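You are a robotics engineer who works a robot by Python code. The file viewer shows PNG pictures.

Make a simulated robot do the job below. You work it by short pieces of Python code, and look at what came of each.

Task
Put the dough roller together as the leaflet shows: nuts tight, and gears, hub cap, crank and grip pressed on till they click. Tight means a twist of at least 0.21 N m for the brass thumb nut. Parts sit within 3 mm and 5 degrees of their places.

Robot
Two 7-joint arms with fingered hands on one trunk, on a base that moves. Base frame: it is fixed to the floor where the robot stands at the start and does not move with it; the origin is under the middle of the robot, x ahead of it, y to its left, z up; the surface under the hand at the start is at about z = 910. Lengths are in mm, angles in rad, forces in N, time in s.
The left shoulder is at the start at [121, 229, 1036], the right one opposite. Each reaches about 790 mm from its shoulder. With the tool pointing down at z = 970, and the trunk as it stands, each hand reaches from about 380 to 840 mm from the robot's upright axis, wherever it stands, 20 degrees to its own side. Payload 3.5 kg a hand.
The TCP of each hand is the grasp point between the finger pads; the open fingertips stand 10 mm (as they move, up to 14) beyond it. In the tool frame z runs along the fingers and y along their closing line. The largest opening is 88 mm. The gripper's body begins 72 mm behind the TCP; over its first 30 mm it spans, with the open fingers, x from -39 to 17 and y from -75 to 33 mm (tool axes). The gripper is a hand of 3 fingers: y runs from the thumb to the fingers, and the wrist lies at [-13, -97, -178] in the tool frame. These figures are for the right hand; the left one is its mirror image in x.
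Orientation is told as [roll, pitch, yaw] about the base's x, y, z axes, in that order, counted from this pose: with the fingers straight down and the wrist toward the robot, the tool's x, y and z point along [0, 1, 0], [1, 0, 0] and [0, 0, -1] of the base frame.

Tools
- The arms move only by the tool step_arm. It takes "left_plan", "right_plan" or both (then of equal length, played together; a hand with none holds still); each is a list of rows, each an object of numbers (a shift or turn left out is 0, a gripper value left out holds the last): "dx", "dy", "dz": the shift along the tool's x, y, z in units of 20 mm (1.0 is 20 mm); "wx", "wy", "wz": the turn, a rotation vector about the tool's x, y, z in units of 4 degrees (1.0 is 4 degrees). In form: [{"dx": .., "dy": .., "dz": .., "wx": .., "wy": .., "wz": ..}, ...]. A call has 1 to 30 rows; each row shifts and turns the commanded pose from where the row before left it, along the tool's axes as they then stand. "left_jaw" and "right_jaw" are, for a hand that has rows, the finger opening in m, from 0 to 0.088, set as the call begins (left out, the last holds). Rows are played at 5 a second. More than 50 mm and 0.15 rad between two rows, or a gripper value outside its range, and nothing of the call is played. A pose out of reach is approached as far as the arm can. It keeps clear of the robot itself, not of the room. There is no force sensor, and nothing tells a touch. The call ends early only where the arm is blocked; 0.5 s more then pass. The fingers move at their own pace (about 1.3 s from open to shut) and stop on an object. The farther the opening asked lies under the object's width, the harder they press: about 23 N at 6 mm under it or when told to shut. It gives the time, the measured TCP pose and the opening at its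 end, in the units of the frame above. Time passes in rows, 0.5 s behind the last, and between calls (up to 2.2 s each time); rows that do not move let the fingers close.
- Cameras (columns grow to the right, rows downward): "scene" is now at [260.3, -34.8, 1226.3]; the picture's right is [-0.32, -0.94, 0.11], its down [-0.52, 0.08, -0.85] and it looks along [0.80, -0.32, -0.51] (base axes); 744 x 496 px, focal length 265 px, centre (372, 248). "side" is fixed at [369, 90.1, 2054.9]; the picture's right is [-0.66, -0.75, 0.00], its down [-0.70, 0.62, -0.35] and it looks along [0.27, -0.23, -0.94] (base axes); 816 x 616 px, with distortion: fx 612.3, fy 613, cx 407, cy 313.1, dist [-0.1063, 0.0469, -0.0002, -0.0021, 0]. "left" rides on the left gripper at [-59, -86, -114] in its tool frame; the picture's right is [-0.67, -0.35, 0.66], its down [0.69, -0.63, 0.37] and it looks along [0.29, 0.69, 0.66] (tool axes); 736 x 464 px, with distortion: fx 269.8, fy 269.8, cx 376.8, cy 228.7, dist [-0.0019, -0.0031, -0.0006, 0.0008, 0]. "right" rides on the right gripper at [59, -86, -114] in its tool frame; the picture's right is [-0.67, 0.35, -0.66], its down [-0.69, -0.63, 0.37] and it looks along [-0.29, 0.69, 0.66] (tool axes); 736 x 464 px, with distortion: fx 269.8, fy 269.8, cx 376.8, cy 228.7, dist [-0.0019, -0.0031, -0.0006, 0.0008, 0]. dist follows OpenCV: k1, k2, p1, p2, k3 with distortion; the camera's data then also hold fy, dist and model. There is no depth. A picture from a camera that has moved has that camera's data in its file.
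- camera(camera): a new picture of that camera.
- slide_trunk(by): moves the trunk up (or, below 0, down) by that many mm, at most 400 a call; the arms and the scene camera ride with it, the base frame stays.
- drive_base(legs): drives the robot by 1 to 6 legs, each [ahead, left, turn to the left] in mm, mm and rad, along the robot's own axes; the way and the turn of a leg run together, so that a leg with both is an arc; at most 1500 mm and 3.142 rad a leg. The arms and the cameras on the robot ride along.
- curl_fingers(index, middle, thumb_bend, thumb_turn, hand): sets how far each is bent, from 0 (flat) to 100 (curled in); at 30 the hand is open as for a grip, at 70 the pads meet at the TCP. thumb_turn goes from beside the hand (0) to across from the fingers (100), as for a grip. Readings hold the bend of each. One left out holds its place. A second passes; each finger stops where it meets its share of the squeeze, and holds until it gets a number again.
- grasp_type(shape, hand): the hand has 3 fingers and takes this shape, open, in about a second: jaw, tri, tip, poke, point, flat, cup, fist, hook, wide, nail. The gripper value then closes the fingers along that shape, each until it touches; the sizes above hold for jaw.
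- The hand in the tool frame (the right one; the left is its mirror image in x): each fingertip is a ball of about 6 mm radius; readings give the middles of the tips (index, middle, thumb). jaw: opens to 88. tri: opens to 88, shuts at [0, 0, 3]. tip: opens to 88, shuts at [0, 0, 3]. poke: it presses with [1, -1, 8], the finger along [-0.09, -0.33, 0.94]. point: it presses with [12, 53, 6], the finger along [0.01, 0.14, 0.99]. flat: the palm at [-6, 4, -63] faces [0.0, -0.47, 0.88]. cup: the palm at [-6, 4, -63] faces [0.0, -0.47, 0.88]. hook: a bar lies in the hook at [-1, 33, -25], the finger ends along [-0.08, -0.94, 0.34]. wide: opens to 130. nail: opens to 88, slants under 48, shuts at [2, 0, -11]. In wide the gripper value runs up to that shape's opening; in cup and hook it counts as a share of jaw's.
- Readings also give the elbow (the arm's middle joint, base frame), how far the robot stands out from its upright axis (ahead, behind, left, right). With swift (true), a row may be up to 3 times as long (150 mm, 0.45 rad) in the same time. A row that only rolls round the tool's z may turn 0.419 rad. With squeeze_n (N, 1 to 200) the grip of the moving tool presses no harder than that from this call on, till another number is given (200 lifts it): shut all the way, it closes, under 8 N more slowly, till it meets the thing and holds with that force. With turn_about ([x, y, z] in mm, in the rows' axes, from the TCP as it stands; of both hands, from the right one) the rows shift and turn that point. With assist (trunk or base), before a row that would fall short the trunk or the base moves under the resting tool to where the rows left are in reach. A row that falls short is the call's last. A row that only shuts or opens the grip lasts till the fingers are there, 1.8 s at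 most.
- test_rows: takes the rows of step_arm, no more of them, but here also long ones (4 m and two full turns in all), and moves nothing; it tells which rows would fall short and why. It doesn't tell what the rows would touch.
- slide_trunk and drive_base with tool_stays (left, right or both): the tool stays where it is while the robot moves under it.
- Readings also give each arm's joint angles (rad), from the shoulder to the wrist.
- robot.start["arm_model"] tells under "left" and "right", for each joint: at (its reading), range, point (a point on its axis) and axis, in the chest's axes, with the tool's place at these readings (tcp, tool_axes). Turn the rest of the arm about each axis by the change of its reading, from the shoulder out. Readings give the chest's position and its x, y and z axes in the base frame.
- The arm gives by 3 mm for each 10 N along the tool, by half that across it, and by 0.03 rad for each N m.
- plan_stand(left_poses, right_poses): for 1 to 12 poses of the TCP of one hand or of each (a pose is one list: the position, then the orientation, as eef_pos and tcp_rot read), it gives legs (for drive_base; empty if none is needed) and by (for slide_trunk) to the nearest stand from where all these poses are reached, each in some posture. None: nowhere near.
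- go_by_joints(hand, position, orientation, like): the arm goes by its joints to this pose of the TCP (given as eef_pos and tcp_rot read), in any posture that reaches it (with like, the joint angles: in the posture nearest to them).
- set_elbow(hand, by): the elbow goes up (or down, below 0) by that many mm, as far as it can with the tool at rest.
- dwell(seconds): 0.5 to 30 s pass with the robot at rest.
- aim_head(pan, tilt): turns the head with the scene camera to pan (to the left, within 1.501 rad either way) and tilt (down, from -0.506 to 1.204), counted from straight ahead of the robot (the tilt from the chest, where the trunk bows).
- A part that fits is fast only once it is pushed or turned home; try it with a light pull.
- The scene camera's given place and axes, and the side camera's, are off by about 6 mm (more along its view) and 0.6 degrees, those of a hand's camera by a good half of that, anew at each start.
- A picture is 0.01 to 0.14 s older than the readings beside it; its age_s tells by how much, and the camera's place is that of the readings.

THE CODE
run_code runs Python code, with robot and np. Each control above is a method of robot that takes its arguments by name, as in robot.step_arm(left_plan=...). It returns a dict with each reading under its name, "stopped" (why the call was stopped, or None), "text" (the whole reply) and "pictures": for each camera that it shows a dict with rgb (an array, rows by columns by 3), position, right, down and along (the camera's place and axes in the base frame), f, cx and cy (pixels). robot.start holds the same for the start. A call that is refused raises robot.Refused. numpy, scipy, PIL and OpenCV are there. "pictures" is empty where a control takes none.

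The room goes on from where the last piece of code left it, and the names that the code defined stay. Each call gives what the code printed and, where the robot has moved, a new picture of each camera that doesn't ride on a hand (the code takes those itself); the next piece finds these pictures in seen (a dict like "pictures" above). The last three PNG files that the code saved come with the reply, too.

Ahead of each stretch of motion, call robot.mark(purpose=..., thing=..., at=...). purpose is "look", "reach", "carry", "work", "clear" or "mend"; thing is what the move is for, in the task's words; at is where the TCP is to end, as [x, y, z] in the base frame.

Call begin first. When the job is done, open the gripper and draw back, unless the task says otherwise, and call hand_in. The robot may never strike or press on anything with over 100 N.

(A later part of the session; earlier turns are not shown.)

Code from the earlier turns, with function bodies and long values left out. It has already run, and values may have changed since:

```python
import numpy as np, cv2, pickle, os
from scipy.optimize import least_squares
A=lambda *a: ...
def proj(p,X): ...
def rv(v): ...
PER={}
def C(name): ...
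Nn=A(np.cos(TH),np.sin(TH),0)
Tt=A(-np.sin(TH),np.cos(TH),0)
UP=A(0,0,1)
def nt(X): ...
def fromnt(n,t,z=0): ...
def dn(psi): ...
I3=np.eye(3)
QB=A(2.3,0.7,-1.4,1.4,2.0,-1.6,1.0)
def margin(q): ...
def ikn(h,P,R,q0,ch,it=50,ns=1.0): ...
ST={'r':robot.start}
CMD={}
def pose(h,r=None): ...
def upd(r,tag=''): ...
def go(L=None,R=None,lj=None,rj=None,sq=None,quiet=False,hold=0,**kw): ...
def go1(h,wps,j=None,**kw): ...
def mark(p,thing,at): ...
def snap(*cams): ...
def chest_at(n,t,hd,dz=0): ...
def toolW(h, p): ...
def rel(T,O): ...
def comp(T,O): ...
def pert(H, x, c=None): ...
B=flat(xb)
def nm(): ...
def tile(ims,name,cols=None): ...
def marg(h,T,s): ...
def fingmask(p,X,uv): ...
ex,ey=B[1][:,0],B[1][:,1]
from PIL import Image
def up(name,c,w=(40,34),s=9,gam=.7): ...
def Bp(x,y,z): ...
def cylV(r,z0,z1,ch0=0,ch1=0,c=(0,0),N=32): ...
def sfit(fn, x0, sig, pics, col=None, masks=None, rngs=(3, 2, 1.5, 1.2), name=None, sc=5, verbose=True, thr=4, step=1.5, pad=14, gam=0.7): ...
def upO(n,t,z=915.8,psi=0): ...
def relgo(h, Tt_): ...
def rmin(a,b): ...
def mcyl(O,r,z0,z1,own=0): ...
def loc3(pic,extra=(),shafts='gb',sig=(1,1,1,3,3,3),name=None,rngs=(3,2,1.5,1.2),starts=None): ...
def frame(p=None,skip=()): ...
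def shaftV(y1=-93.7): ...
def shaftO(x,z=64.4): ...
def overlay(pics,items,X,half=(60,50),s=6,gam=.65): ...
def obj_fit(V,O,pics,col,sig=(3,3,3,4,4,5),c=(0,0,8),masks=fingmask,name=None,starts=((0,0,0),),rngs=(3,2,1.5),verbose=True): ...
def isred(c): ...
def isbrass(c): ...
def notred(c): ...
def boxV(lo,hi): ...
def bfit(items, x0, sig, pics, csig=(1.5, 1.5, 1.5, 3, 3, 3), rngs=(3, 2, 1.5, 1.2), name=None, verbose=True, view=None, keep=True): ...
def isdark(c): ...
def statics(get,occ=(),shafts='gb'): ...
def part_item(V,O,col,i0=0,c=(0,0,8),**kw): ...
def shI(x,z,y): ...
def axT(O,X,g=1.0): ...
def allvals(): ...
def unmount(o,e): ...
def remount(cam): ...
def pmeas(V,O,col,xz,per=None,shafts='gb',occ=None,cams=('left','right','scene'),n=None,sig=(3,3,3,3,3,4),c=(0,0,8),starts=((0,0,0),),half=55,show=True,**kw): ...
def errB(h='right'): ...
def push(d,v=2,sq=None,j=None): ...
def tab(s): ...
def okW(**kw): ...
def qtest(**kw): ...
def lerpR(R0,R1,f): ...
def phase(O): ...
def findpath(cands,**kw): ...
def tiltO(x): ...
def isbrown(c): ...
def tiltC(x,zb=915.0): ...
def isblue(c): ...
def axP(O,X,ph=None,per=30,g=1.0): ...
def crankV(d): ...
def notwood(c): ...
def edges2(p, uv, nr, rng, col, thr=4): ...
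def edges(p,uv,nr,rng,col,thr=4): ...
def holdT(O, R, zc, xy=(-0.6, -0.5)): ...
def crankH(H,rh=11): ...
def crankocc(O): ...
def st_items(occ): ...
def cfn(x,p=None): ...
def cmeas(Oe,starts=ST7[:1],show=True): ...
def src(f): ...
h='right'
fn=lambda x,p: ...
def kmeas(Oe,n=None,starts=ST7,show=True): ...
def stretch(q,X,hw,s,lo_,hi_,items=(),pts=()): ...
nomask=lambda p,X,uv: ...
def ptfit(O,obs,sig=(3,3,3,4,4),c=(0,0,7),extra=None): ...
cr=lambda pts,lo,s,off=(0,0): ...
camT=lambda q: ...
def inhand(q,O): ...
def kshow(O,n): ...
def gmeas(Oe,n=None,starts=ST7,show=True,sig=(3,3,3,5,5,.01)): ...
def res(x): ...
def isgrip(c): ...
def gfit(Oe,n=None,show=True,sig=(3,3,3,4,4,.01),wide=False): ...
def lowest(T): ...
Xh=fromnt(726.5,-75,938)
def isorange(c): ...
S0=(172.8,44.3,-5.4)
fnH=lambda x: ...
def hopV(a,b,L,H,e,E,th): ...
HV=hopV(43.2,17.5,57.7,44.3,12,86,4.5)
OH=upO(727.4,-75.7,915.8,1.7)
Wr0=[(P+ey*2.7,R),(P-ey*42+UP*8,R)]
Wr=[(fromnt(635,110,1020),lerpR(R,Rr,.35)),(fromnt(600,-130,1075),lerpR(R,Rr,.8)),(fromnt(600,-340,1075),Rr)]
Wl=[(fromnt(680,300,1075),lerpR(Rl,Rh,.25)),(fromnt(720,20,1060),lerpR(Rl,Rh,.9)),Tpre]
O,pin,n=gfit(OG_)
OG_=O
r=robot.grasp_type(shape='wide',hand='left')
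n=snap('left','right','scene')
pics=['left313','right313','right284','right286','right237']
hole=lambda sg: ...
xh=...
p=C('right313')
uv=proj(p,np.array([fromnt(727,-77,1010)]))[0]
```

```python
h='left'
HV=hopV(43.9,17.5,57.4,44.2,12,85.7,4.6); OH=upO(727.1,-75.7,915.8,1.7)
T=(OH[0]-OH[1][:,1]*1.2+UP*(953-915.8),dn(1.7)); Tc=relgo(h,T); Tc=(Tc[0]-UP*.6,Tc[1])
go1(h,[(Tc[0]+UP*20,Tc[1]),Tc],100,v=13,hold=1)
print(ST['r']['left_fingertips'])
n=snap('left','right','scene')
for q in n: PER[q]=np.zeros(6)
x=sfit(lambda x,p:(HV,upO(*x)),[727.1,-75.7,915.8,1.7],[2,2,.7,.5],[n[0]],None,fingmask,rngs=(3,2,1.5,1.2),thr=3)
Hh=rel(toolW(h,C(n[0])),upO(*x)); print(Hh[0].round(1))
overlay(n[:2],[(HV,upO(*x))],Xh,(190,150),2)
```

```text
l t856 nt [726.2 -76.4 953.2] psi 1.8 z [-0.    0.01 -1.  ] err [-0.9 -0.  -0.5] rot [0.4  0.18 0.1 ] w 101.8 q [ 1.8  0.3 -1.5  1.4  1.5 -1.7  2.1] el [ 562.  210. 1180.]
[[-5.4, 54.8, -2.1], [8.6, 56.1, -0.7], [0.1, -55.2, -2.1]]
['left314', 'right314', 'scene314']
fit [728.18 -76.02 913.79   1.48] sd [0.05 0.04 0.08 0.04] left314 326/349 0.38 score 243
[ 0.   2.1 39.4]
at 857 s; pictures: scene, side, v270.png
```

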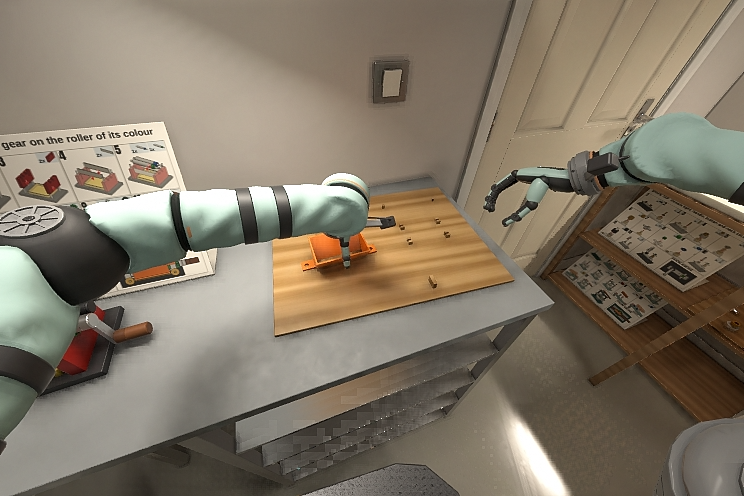

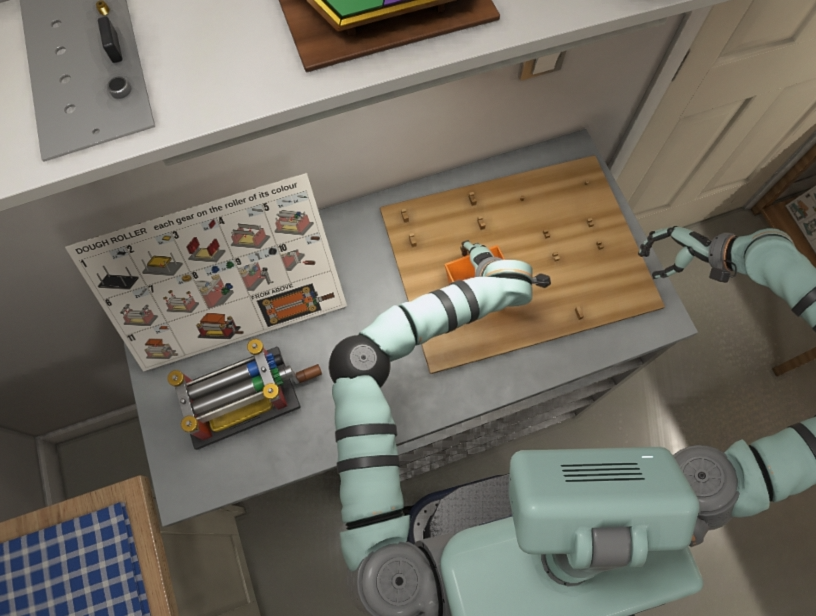

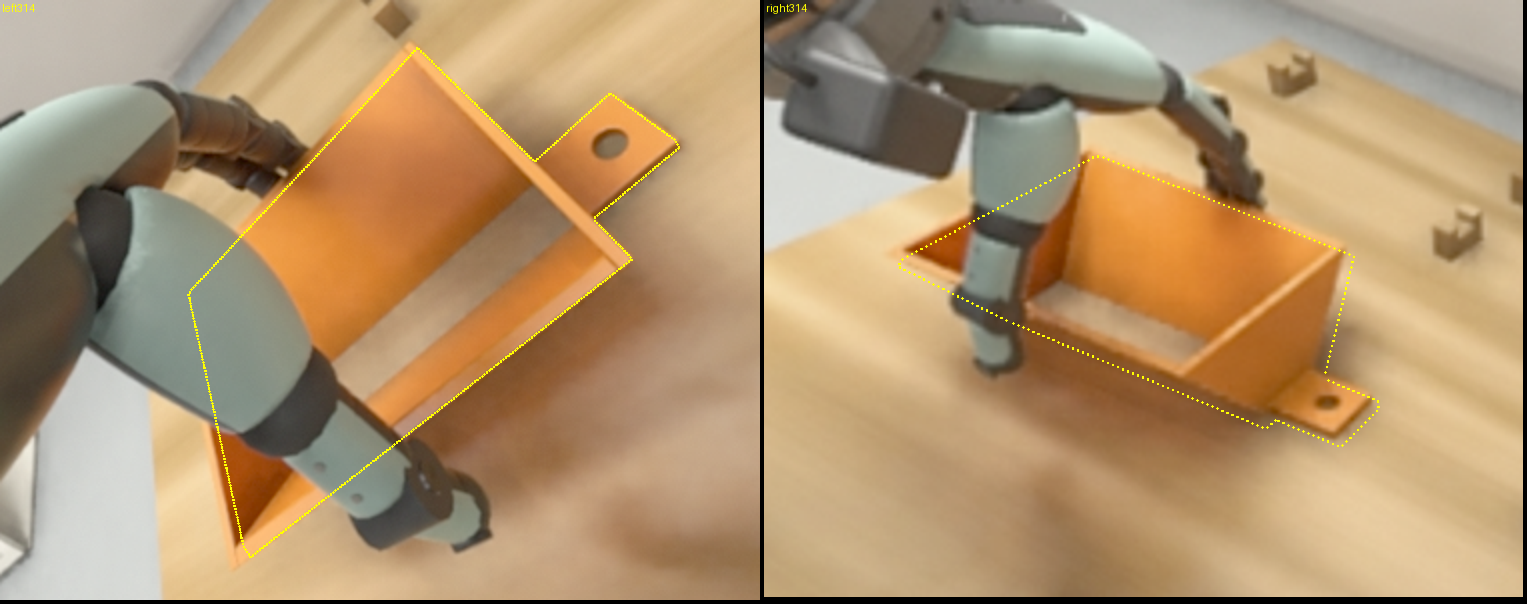

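```python
go1(h,[CMD[h]],0,sq=9,hold=3)
print(ST['r']['left_fingertips'])
n=snap('left','right','scene')
for q in n: PER[q]=np.zeros(6)
overlay(n[:2],[(HV,OH)],Xh,(190,150),2)
```

```text
l t858 nt [725.4 -77.2 955.1] psi 1.8 z [-0.    0.01 -1.  ] err [-1.7 -0.9  1.4] rot [0.28 0.18 0.1 ] w 82.3 q [ 1.8  0.3 -1.5  1.4  1.5 -1.7  2.1] el [ 564.  212. 1183.]
[[-5.3, 51.9, 1.3], [9.1, 41.8, 3.4], [1.5, -51.4, -0.2]]
['left315', 'right315', 'scene315']
at 858 s; pictures: scene, side, v271.png
```

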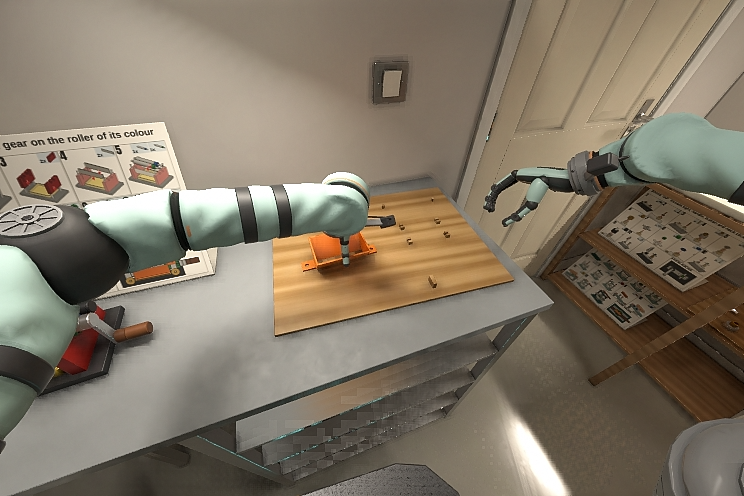

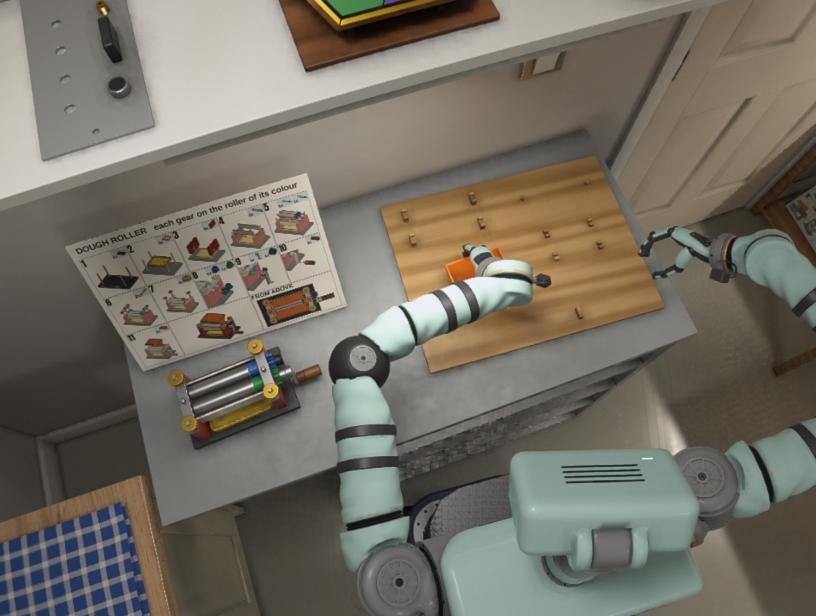

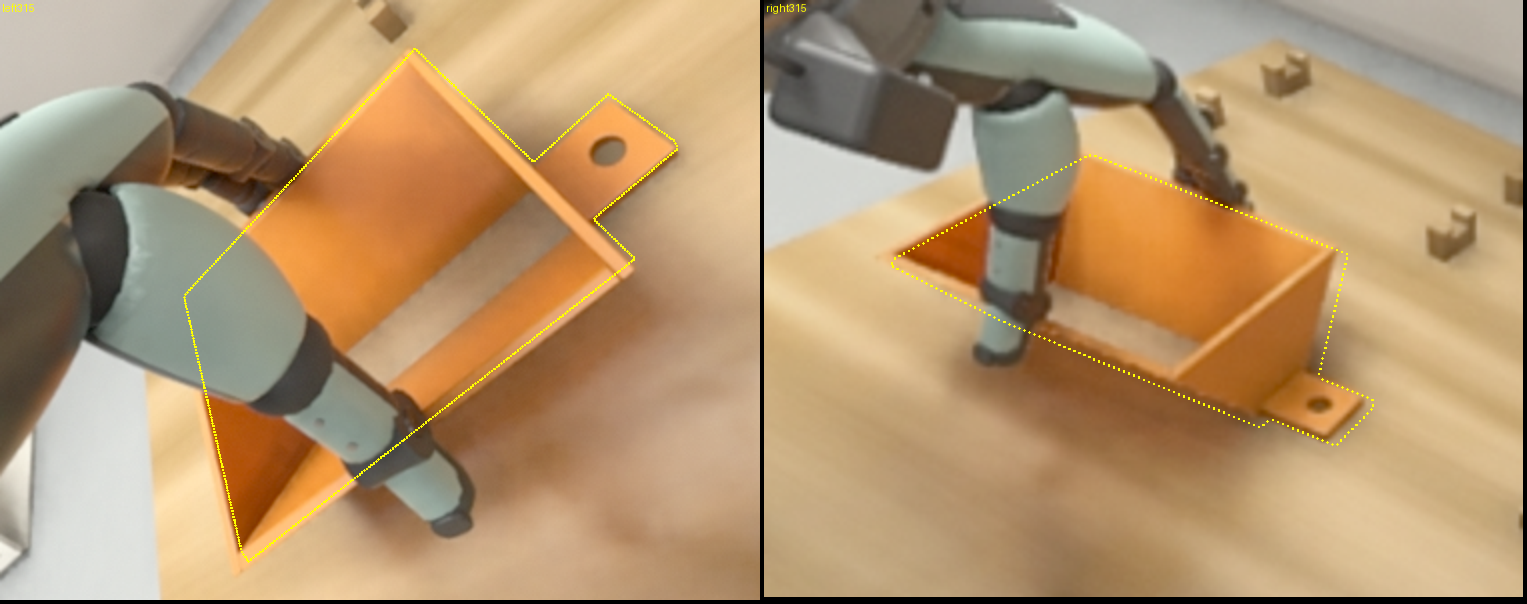

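```python
P,R=CMD[h]
mark('carry','hopper',Bp(0,0,120))
go1(h,[(P+UP*35,R)],v=10)
print(ST['r']['left_fingertips'])
n=snap('left','right','scene')
for q in n: PER[q]=np.zeros(6)
a=Image.fromarray(C('left315')['rgb'][100:464,250:680]).resize((860,728),Image.BICUBIC); b=Image.fromarray(C(n[0])['rgb'][100:464,250:680]).resize((860,728),Image.BICUBIC)
tile([a,b],nm(),2)
overlay(n[:2],[(HV,(OH[0]+UP*35,OH[1]))],Xh+UP*35,(190,150),2)
```

```text
l t860 nt [727.  -76.9 987.9] psi 2.0 z [-0.    0.01 -1.  ] err [-0.1 -0.6 -0.8] rot [0.46 0.07 0.28] w 58.6 q [ 1.8  0.4 -1.4  1.4  1.6 -1.7  2.1] el [ 561.  211. 1201.]
[[-5.2, 36.5, 4.0], [9.1, 26.7, 2.1], [0.1, -38.2, 3.5]]
['left316', 'right316', 'scene316']
at 861 s; pictures: scene, side, v272.png, v273.png
```

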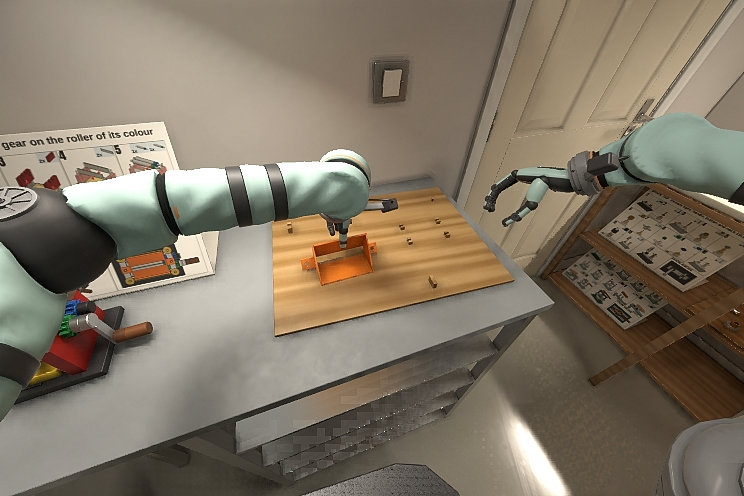

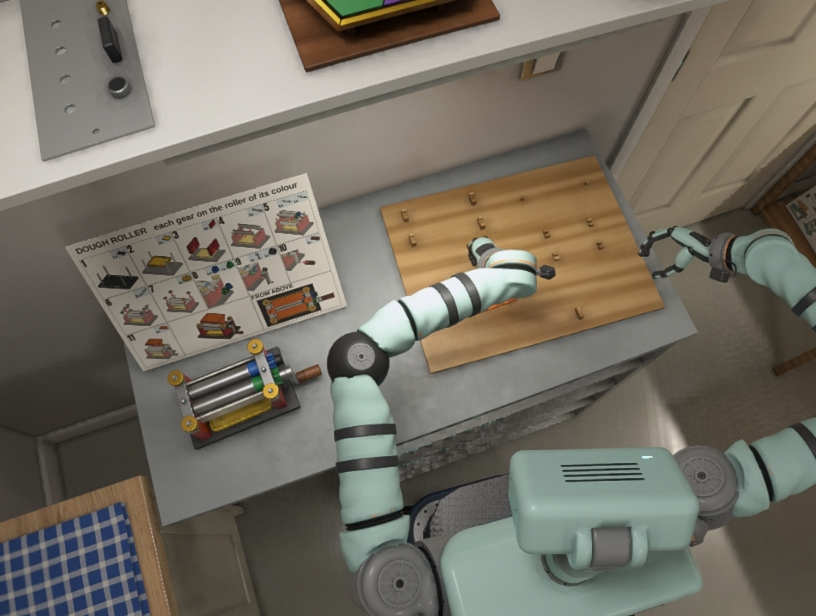

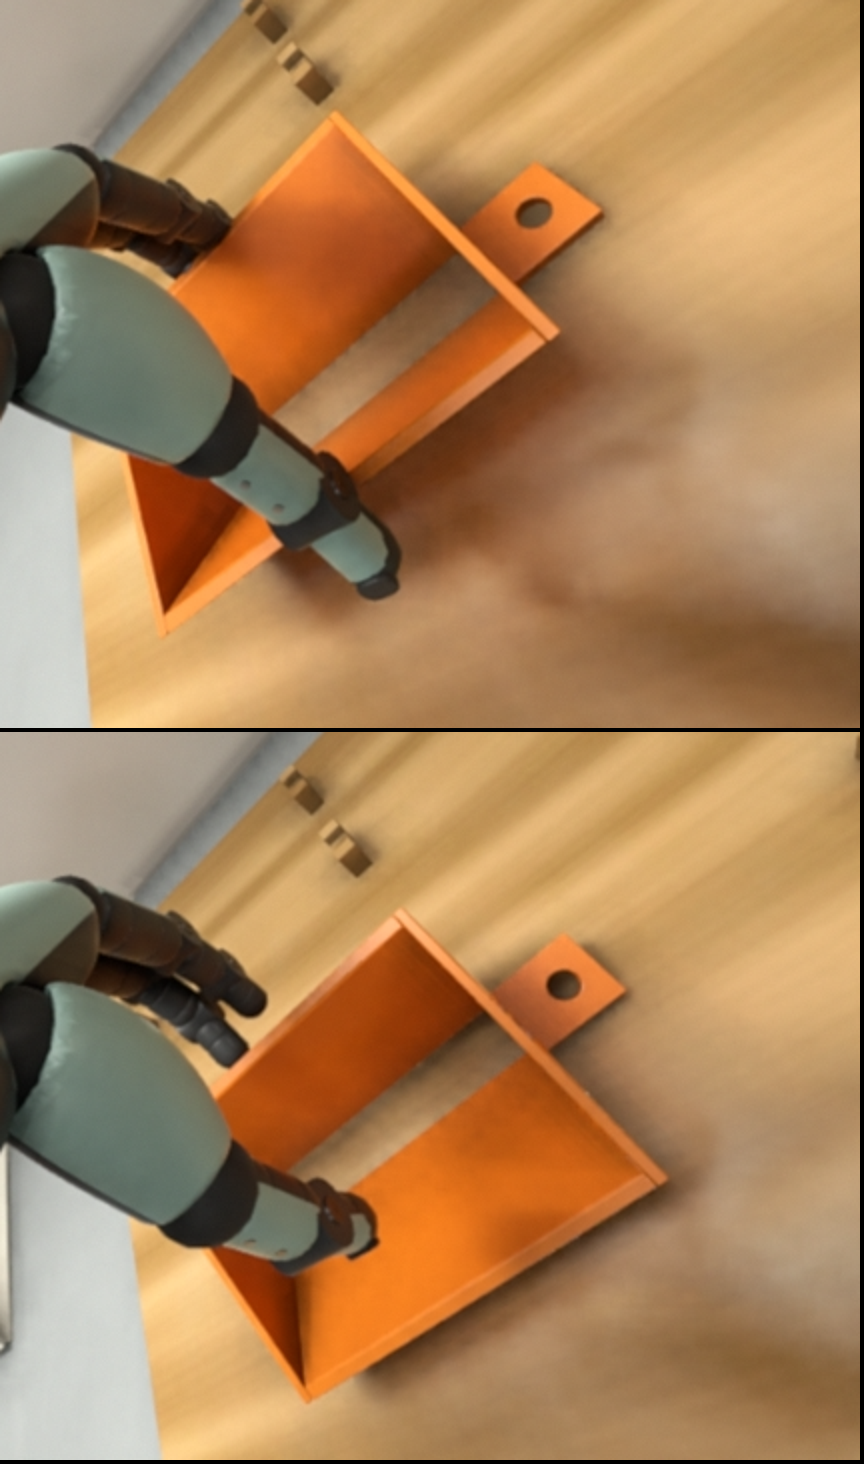

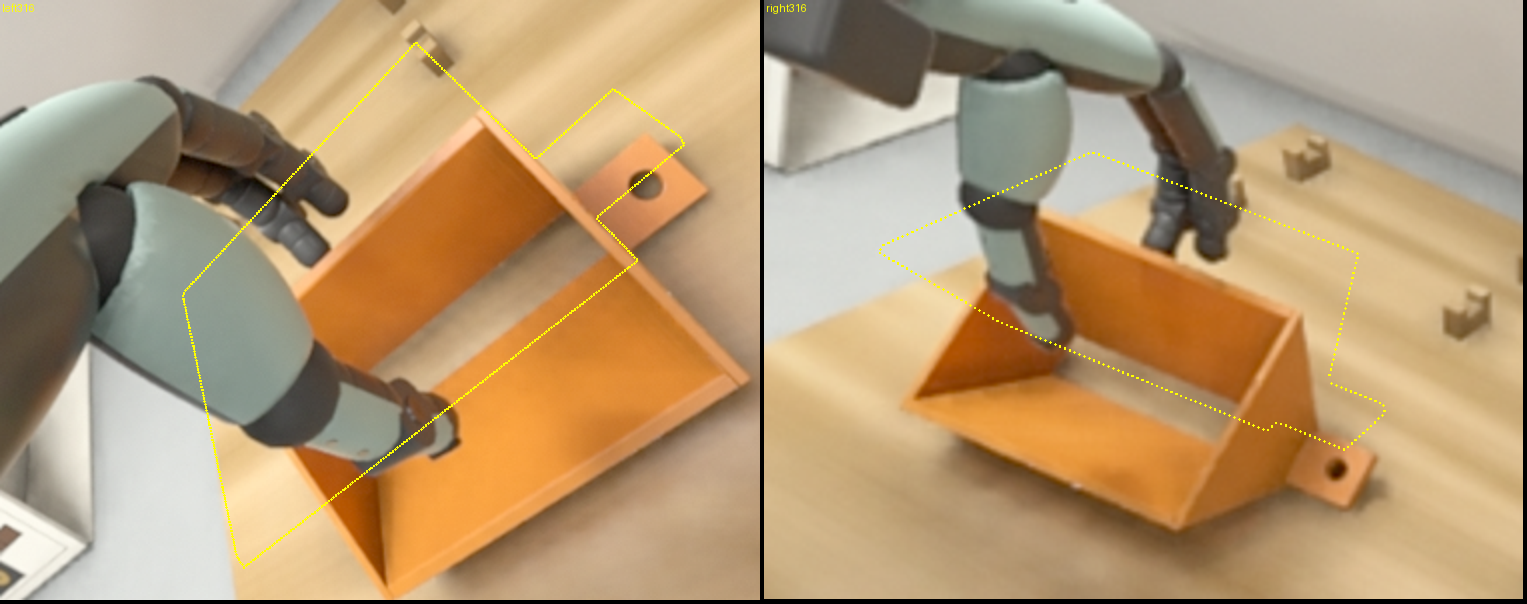

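```python
n=snap('left','right','scene','side')
for q in n[:2]: PER[q]=np.zeros(6)
st=C(n[0])['st']; print(st['t'],st['left_fingertips'],st['left_gripper_width'],st['left_bend'])
ims=[Image.fromarray(C(n[0])['rgb'][100:464,250:680]).resize((860,728),Image.BICUBIC)]
uv=proj(C(n[1]),np.array([Xh+UP*20]))[0]; ims.append(Image.fromarray(up(n[1],uv,(85,72),5,.8)))
tile(ims,nm(),2)
```

```text
['left317', 'right317', 'scene317', 'side317']
859.9 [[-5.2, 36.5, 4.0], [9.1, 26.7, 2.1], [0.1, -38.2, 3.5]] 58.6 [42.0, 51.0, 40.0, 99.0]
at 862 s; pictures: v274.png
```

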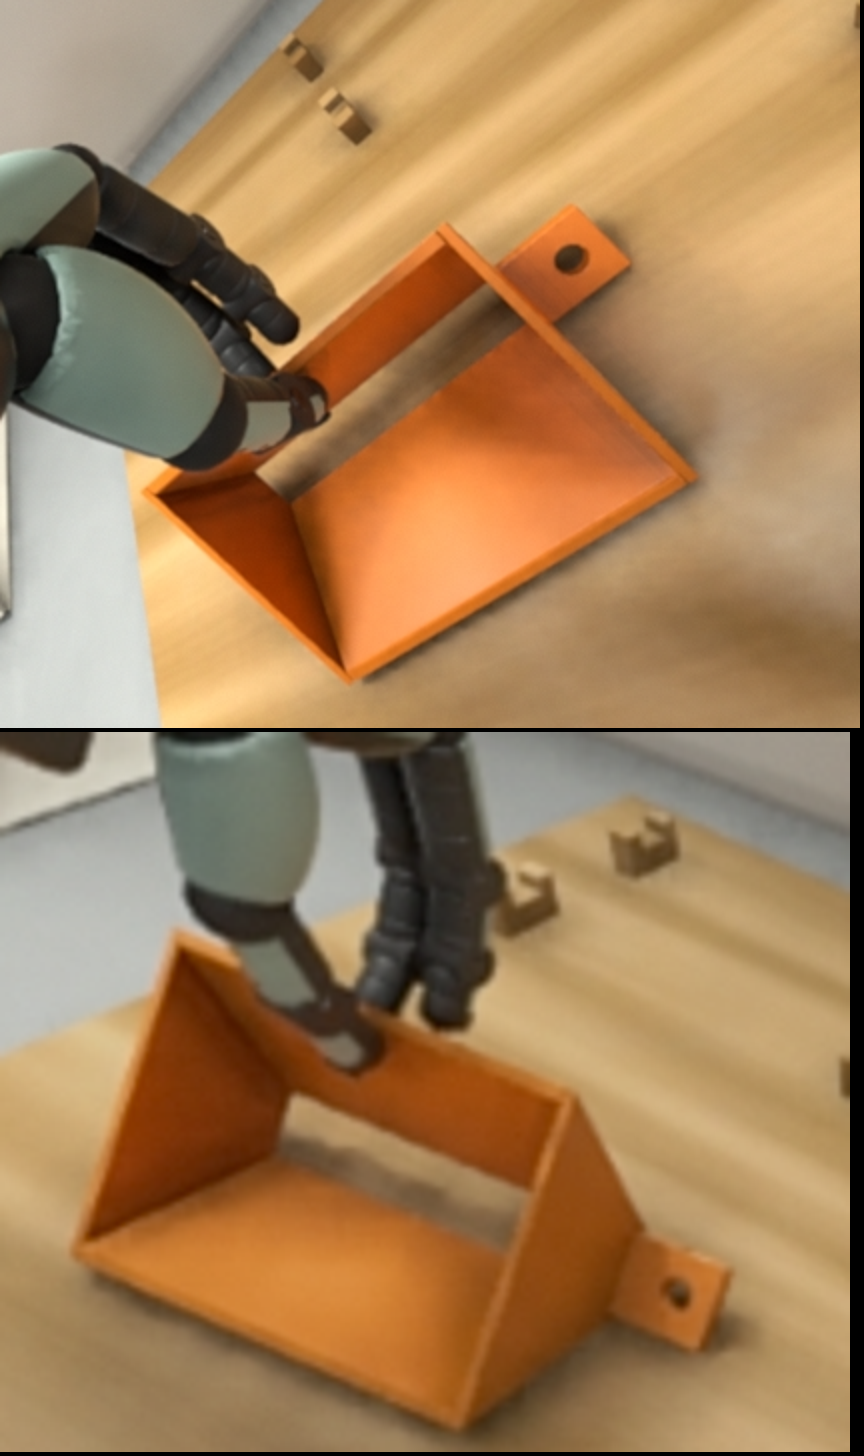

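```python
r=robot.camera(camera='left'); print({k:v for k,v in r.items() if k not in('pictures','text')}); print(r['text'][:900])
def hopO(n_,t_,psi,roll,dz=0,pit=0):
    # rolled toward the robot about the near bottom edge
    O0=upO(n_,t_,915.8+dz,psi); Rr=rv(A(0,-np.radians(roll),0)); piv=A(-17.5,0,0)
    return comp(O0,(piv-Rr@piv,Rr@rv(A(np.radians(pit),0,0))))
Oe=hopO(727,-76,2,58)
overlay(n[:3],[(HV,Oe)],Xh+UP*10-Nn*15,(190,150),2)
```

```text
{'stopped': None, 'taken': ''}
taken
at 862 s; pictures: v275.png
```

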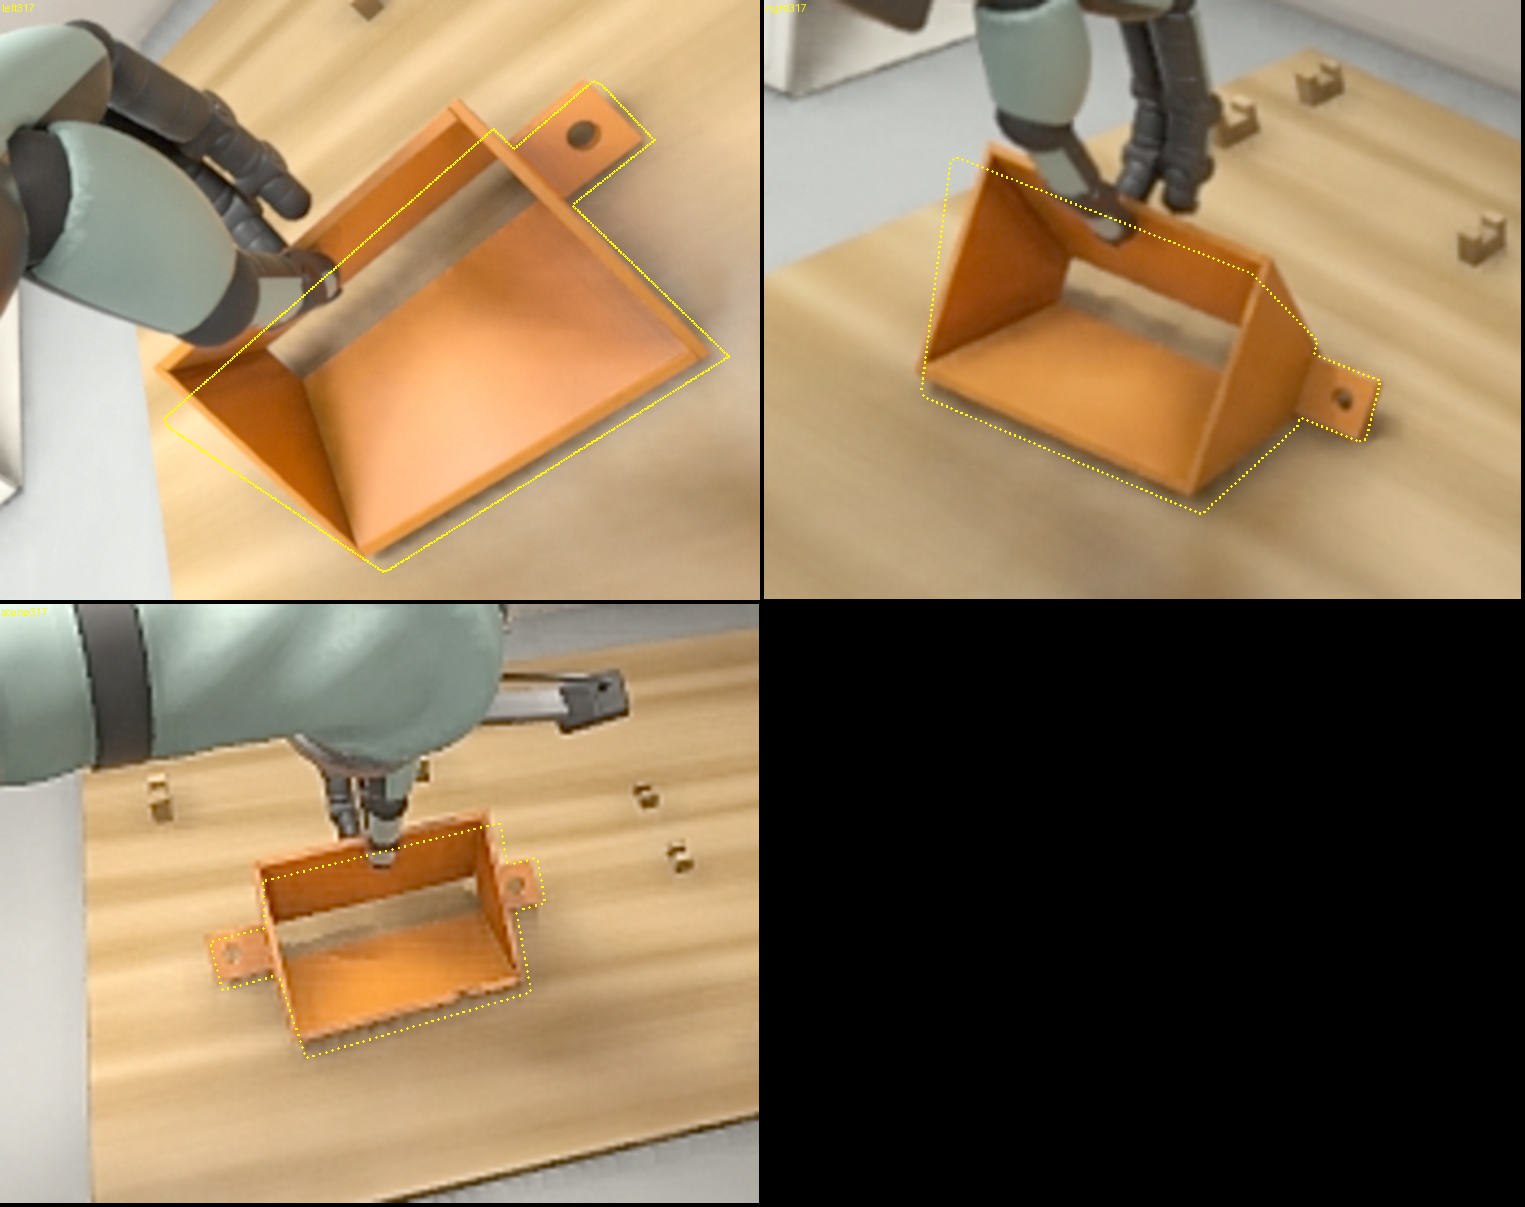

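```python
uvr=proj(C('right317'),np.array([Xh+UP*20]))[0]; lo_r=(int(uvr[0]-85),int(uvr[1]-72))
def hpts(d):
    a,L,H,e,E,th,Y=d
    return dict(FR=A(a,-L,H),NR=A(-a,-L,H),NL=A(-a,L,H),FL=A(a,L,H),eF=A(e,-E,th),eN=A(-e,-E,th),h=A(0,-Y,th),hL=A(0,Y,th))
OBS={'left315':dict(zip('FR NR NL eF eN h'.split(),cr([(336,112),(560,332),(166,634),(536,163),(603,210),(534,212)],(250,100),2))),
     'left316':dict(zip('FR NR NL eF eN h'.split(),cr([(403,908),(669,1181),(308,1402),(565,934),(627,990),(564,985)],(250,100),2,(0,732)))),
     'left317':dict(zip('FR NR NL FL eF eN h'.split(),cr([(446,223),(697,479),(351,682),(141,490),(574,205),(631,262),(571,258)],(250,100),2))),
     'right317':dict(zip('FL FR NR NL eF eN h'.split(),cr([(175,928),(577,1093),(463,1430),(70,1252),(728,1268),(703,1350),(677,1292)],lo_r,5,(0,732))))}
P6=lambda O,x,c=(0,0,20):comp(O,pert((np.zeros(3),I3),x,A(*c)))
O315,O316,O317=OH,hopO(727,-76,2,35),hopO(727,-76,2,50)
def res(x):
    pt=hpts(x[18:25]); r=[]
    for q,O_ in(('left315',P6(O315,x[:6])),('left316',P6(O316,x[6:12])),('left317',P6(O317,x[12:18])),('right317',P6(O317,x[12:18]))):
        sh=x[25:28] if q[0]=='r' else 0
        for k,u in OBS[q].items(): r+=list((proj(C(q),np.array([O_[0]+O_[1]@pt[k]+sh]))[0]-u)/.5)
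    return np.r_[r,(x[24]-75.2)/.3,x[25:28]/2,(x[20]-44)/1,(x[23]-4.5)/.5]
so=least_squares(res,np.r_[np.zeros(18),44,57.5,44,12,86,4.5,75,0,0,0]); x=so.x; print(x.round(2),'\n',(so.fun*.5).round(1))
def hdesc(O):
    Rn=np.c_[Nn,Tt,UP].T@O[1]; return 'nt %s yaw %.1f roll(toward robot) %.1f left-end-up %.1f'%(nt(O[0]).round(1),np.degrees(np.arctan2(-Rn[0,1],Rn[1,1])),np.degrees(np.arctan2(Rn[2,0],Rn[2,2])),np.degrees(np.arcsin(Rn[2,1])))
for O_,xx in((O315,x[:6]),(O316,x[6:12]),(O317,x[12:18])): print(hdesc(P6(O_,xx)))
O=P6(O317,x[12:18]); HD=x[18:25].copy()
for k,v in dict(rimF=A(HD[0],0,HD[2]),rimN=A(-HD[0],0,HD[2]),botN=A(-17.5,0,0),botF=A(17.5,0,0)).items(): print(k,nt(O[0]+O[1]@v).round(1),rel(pose(h),(O[0]+O[1]@v,I3))[0].round(1))
```

```text
[-1.51  1.3   0.24  0.14 -0.66 -0.25  4.31  0.89 -5.23 -0.27  5.43 -1.75  1.3   1.21 -5.43 -0.86  0.71 -1.25 43.95 57.3  44.97 11.94 85.99  4.26 75.13 -0.43
  1.41  0.4 ] 
 [ 0.  -0.2 -0.1 -0.1  0.1  0.1  0.1 -0.4 -0.4  0.1  0.3  0.5  0.  -0.1 -0.2 -0.   0.1  0.1  0.  -0.6 -0.2  0.4  0.2  0.2 -0.1  0.1 -0.  -0.9 -0.3  0.3  0.
  0.3  0.6  0.  -0.3  0.   0.1  0.3  0.4 -0.9 -0.2 -0.4 -0.8  0.1  0.7  0.6  0.3  0.  -0.7  0.1  0.4  0.5 -0.1 -0.1  0.4  0.1  0.5 -0.2]
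nt [725.8 -74.4 916. ] yaw 1.4 roll(toward robot) 0.7 left-end-up 0.1
nt [728.7 -75.1 923. ] yaw 0.4 roll(toward robot) 29.6 left-end-up 0.7
nt [725.6 -75.1 926.5] yaw 0.5 roll(toward robot) 49.3 left-end-up 0.4
rimF [720.1 -75.6 989.2] [ 1.6 -6.8 -1.3]
rimN [662.8 -75.7 922.5] [  2.9 -64.   65.4]
botN [714.1 -75.1 913.3] [  1.6 -12.7  74.7]
botF [737.  -75.1 939.8] [ 1.1 10.1 48.1]
at 862 s; pictures: none, as the robot has not moved
```

```python
SL=np.radians(33.4); HV=hopV(44,14.3,57.4,45.8,12,86,4.3)
def hopO(n_,t_,psi,roll,dz=0,pit=0):
    O0=upO(n_,t_,915.8+dz,psi); Rr=rv(A(0,-np.radians(roll),0)); piv=A(-14.3,0,0)
    return comp(O0,(piv-Rr@piv,Rr@rv(A(np.radians(pit),0,0))))
zt=A(-np.sin(SL),0,-np.cos(SL)); yt=A(np.cos(SL),0,-np.sin(SL)); Rth=np.c_[np.cross(yt,zt),yt,zt]
def G_h(depth=17,roll=0): 
    Rr=Rth@rv(A(0,np.radians(roll),0)); X=A(44,0,45)-yt*1.5+zt*(depth+3); return (X-Rr@A(1.2,0,3),Rr)
piv=O[0]+O[1]@A(-14.3,0,0); print(nt(piv).round(1))
Olie=hopO(nt(piv)[0]+14.3,nt(piv)[1],0.5,56.6); print(hdesc(Olie))
Tg=comp(Olie,G_h()); print(nt(Tg[0]).round(1),marg('left',Tg,S0))
OHB=(Bp(-.35,0.3,82),B[1])
for sag in (0,5,10):
    for roll in (0,-15,15):
        out=[]
        for dz in (0,20,50):
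            T=comp((OHB[0]+UP*dz,rv(ey*np.radians(sag))@OHB[1]),G_h(17,roll)); q,e,pts=ikn('left',*T,QB,chest_at(*S0,120)); out.append((round(margin(q),2),round(e,1)))
        print(sag,roll,out,q.round(1),nt(T[1][:,2]).round(2))
print([ (j['range']) for j in robot.start['arm_model']['left']['joints']] if 'joints' in robot.start['arm_model']['left'] else robot.start['arm_model']['left'])
```

```text
[716.2 -75.1 915.7]
nt [724.1 -75.2 927.7] yaw 0.5 roll(toward robot) 56.6 left-end-up 0.0
[716.1 -76.5 973. ] 0.55
0 0 [(np.float64(0.48), np.float64(0.0)), (np.float64(0.44), np.float64(0.0)), (np.float64(0.38), np.float64(0.0))] [ 1.8  1.5 -1.5  1.3  2.5 -2.   1. ] [-0.55 -0.03 -0.83]
0 -15 [(np.float64(0.32), np.float64(0.0)), (np.float64(0.29), np.float64(0.0)), (np.float64(0.24), np.float64(0.0))] [ 1.7  1.6 -1.4  1.3  2.6 -1.9  1. ] [-0.52 -0.29 -0.81]
0 15 [(np.float64(0.62), np.float64(0.0)), (np.float64(0.58), np.float64(0.0)), (np.float64(0.51), np.float64(0.0))] [ 1.8  1.5 -1.5  1.4  2.3 -2.1  1. ] [-0.54  0.23 -0.81]
5 0 [(np.float64(0.4), np.float64(0.0)), (np.float64(0.36), np.float64(0.0)), (np.float64(0.3), np.float64(0.0))] [ 1.8  1.5 -1.5  1.2  2.6 -2.1  1. ] [-0.62 -0.03 -0.78]
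5 -15 [(np.float64(0.25), np.float64(0.0)), (np.float64(0.22), np.float64(0.0)), (np.float64(0.17), np.float64(0.0))] [ 1.7  1.5 -1.4  1.2  2.7 -2.   1. ] [-0.59 -0.29 -0.76]
5 15 [(np.float64(0.54), np.float64(0.0)), (np.float64(0.5), np.float64(0.0)), (np.float64(0.43), np.float64(0.0))] [ 1.8  1.4 -1.5  1.3  2.4 -2.2  1. ] [-0.61  0.23 -0.76]
10 0 [(np.float64(0.32), np.float64(0.0)), (np.float64(0.28), np.float64(0.0)), (np.float64(0.21), np.float64(0.0))] [ 1.7  1.4 -1.5  1.1  2.6 -2.2  1. ] [-0.69 -0.03 -0.73]
10 -15 [(np.float64(0.19), np.float64(0.0)), (np.float64(0.15), np.float64(0.0)), (np.float64(0.09), np.float64(0.0))] [ 1.7  1.4 -1.4  1.   2.8 -2.2  1.1] [-0.65 -0.29 -0.7 ]
10 15 [(np.float64(0.46), np.float64(0.0)), (np.float64(0.42), np.float64(0.0)), (np.float64(0.35), np.float64(0.0))] [ 1.8  1.4 -1.5  1.2  2.5 -2.3  1. ] [-0.68  0.23 -0.7 ]
{'at': [2.86426, 0.81716, -1.47166, 1.29538, 2.64714, -2.18358, 1.86733], 'range': [[-1.15192, 2.96706], [-0.40143, 2.56563], [-2.56563, 2.56563], [0.03491, 2.51327], [-2.86234, 2.86234], [-2.86234, 2.86234], [-3.00197, 3.00197]], 'point': [[36.3, 174.5, 0.1], [41.7, 230.4, 37.4], [62.9, 250.8, 122.8], [113.5, 270.4, 328.5], [128.9, 204.2, 396.2], [148.5, 34.0, 488.0], [194.0, 33.9, 457.1]], 'axis': [[0.0006, -0.9557, -0.2942], [-0.9627, -0.0801, 0.2584], [-0.2349, -0.2264, -0.9453], [0.9713, -0.0163, -0.2374], [-0.1008, 0.8757, -0.4723], [-0.8793, 0.252, -0.4041], [-0.8269, 0.0013, 0.5624]], 'slides': [False, False, False, False, False, False, False], 'tcp': [297.5, 21.0, 350.9], 'tool_axes': [[0.0, 1.0, -0.0025], [0.9468, 0.0008, 0.3219], [0.3219, -0.0023, -0.9468]]}
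at 862 s; pictures: none, as the robot has not moved
```

```python
GH=G_h(17,8); Tg=comp(Olie,GH); Tg_c=(Tg[0]+UP*.6,Tg[1])
zw=Olie[1]@zt
P,R=CMD[h]
W=[(P-Nn*6+UP*1.5,lerpR(R,Tg[1],.3)),(Tg_c[0]-zw*17,Tg[1]),(Tg_c[0]-zw*4,Tg[1])]
print(qtest(L=W))
mark('mend','hopper',Tg[0])
go1(h,W,32,v=5,sq=6,hold=1)
print(ST['r']['left_fingertips'])
n=snap('left','right','scene')
for q in n: PER[q]=np.zeros(6)
overlay(n[:2],[(HV,Olie)],Xh+UP*10-Nn*15,(190,150),2)
```

```text
(True, 'every row is in reach\nleft fingertips at the last pose, as now bent (base frame): [[644.0, -341.0, 976.0], [643.0, -326.0, 975.0], [626.0, -329.0, 969.0]]')
l t864 nt [713.6 -78.  974.8] psi 0.3 z [ 0.39  0.15 -0.91] err [-1.  -1.1 -2.3] rot [ 0.28  0.17 -0.12] w 31.6 q [ 1.9  0.3 -1.7  1.5  1.4 -1.9  2.5] el [ 552.  178. 1206.]
[[-5.2, 22.3, 3.1], [8.3, 22.2, 4.5], [0.1, -23.3, 1.5]]
['left318', 'right318', 'scene318']
at 864 s; pictures: scene, side, v276.png
```

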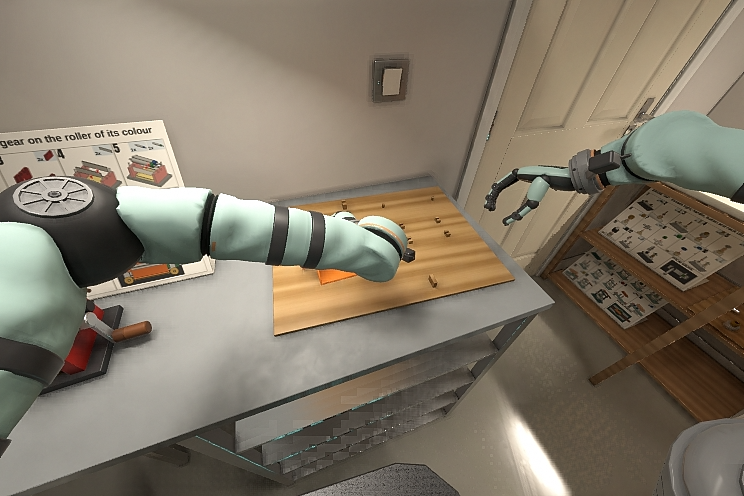

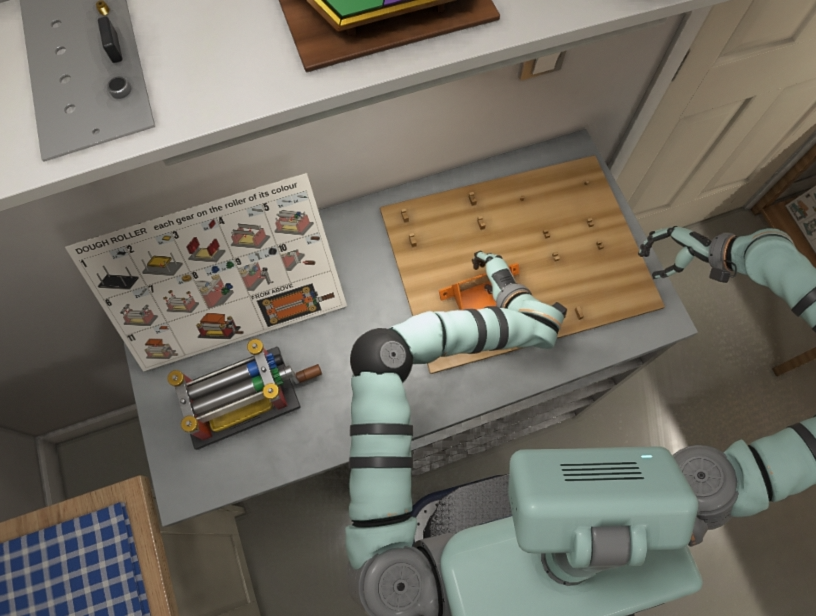

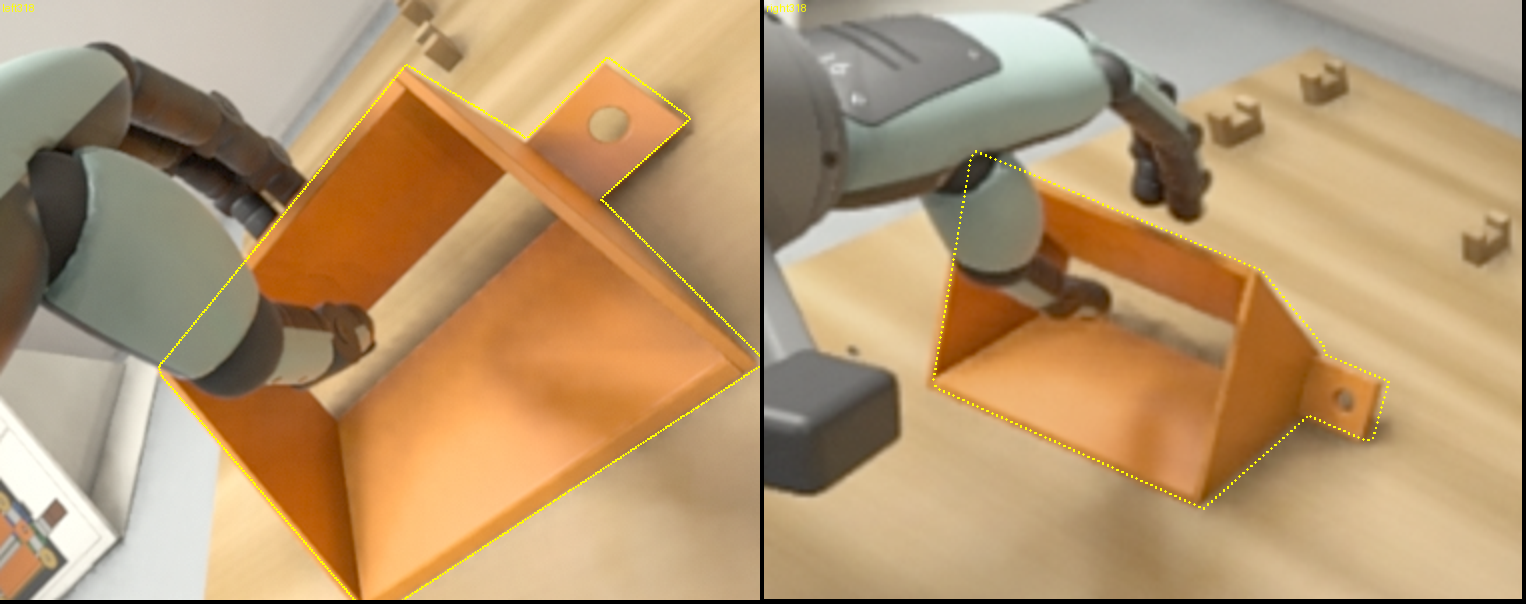

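```python
P,R=CMD[h]
go1(h,[(P+zw*3.5+R[:,1]*.6,R)],0,v=5,sq=16,hold=5)
print(ST['r']['left_fingertips'])
n=snap('left','right','scene')
for q in n: PER[q]=np.zeros(6)
overlay(n[:2],[(HV,Olie)],Xh+UP*10-Nn*15,(200,160),2)
```

```text
l t867 nt [716.  -77.3 973.8] psi 0.3 z [ 0.39  0.14 -0.91] err [-0.5 -0.4 -0.3] rot [ 0.12  0.17 -0.13] w 0.3 q [ 1.9  0.3 -1.7  1.5  1.4 -1.9  2.5] el [ 554.  180. 1206.]
[[-3.6, 3.0, 4.2], [9.8, 4.0, 2.3], [-0.5, -7.1, 1.8]]
['left319', 'right319', 'scene319']
at 867 s; pictures: scene, side, v277.png
```

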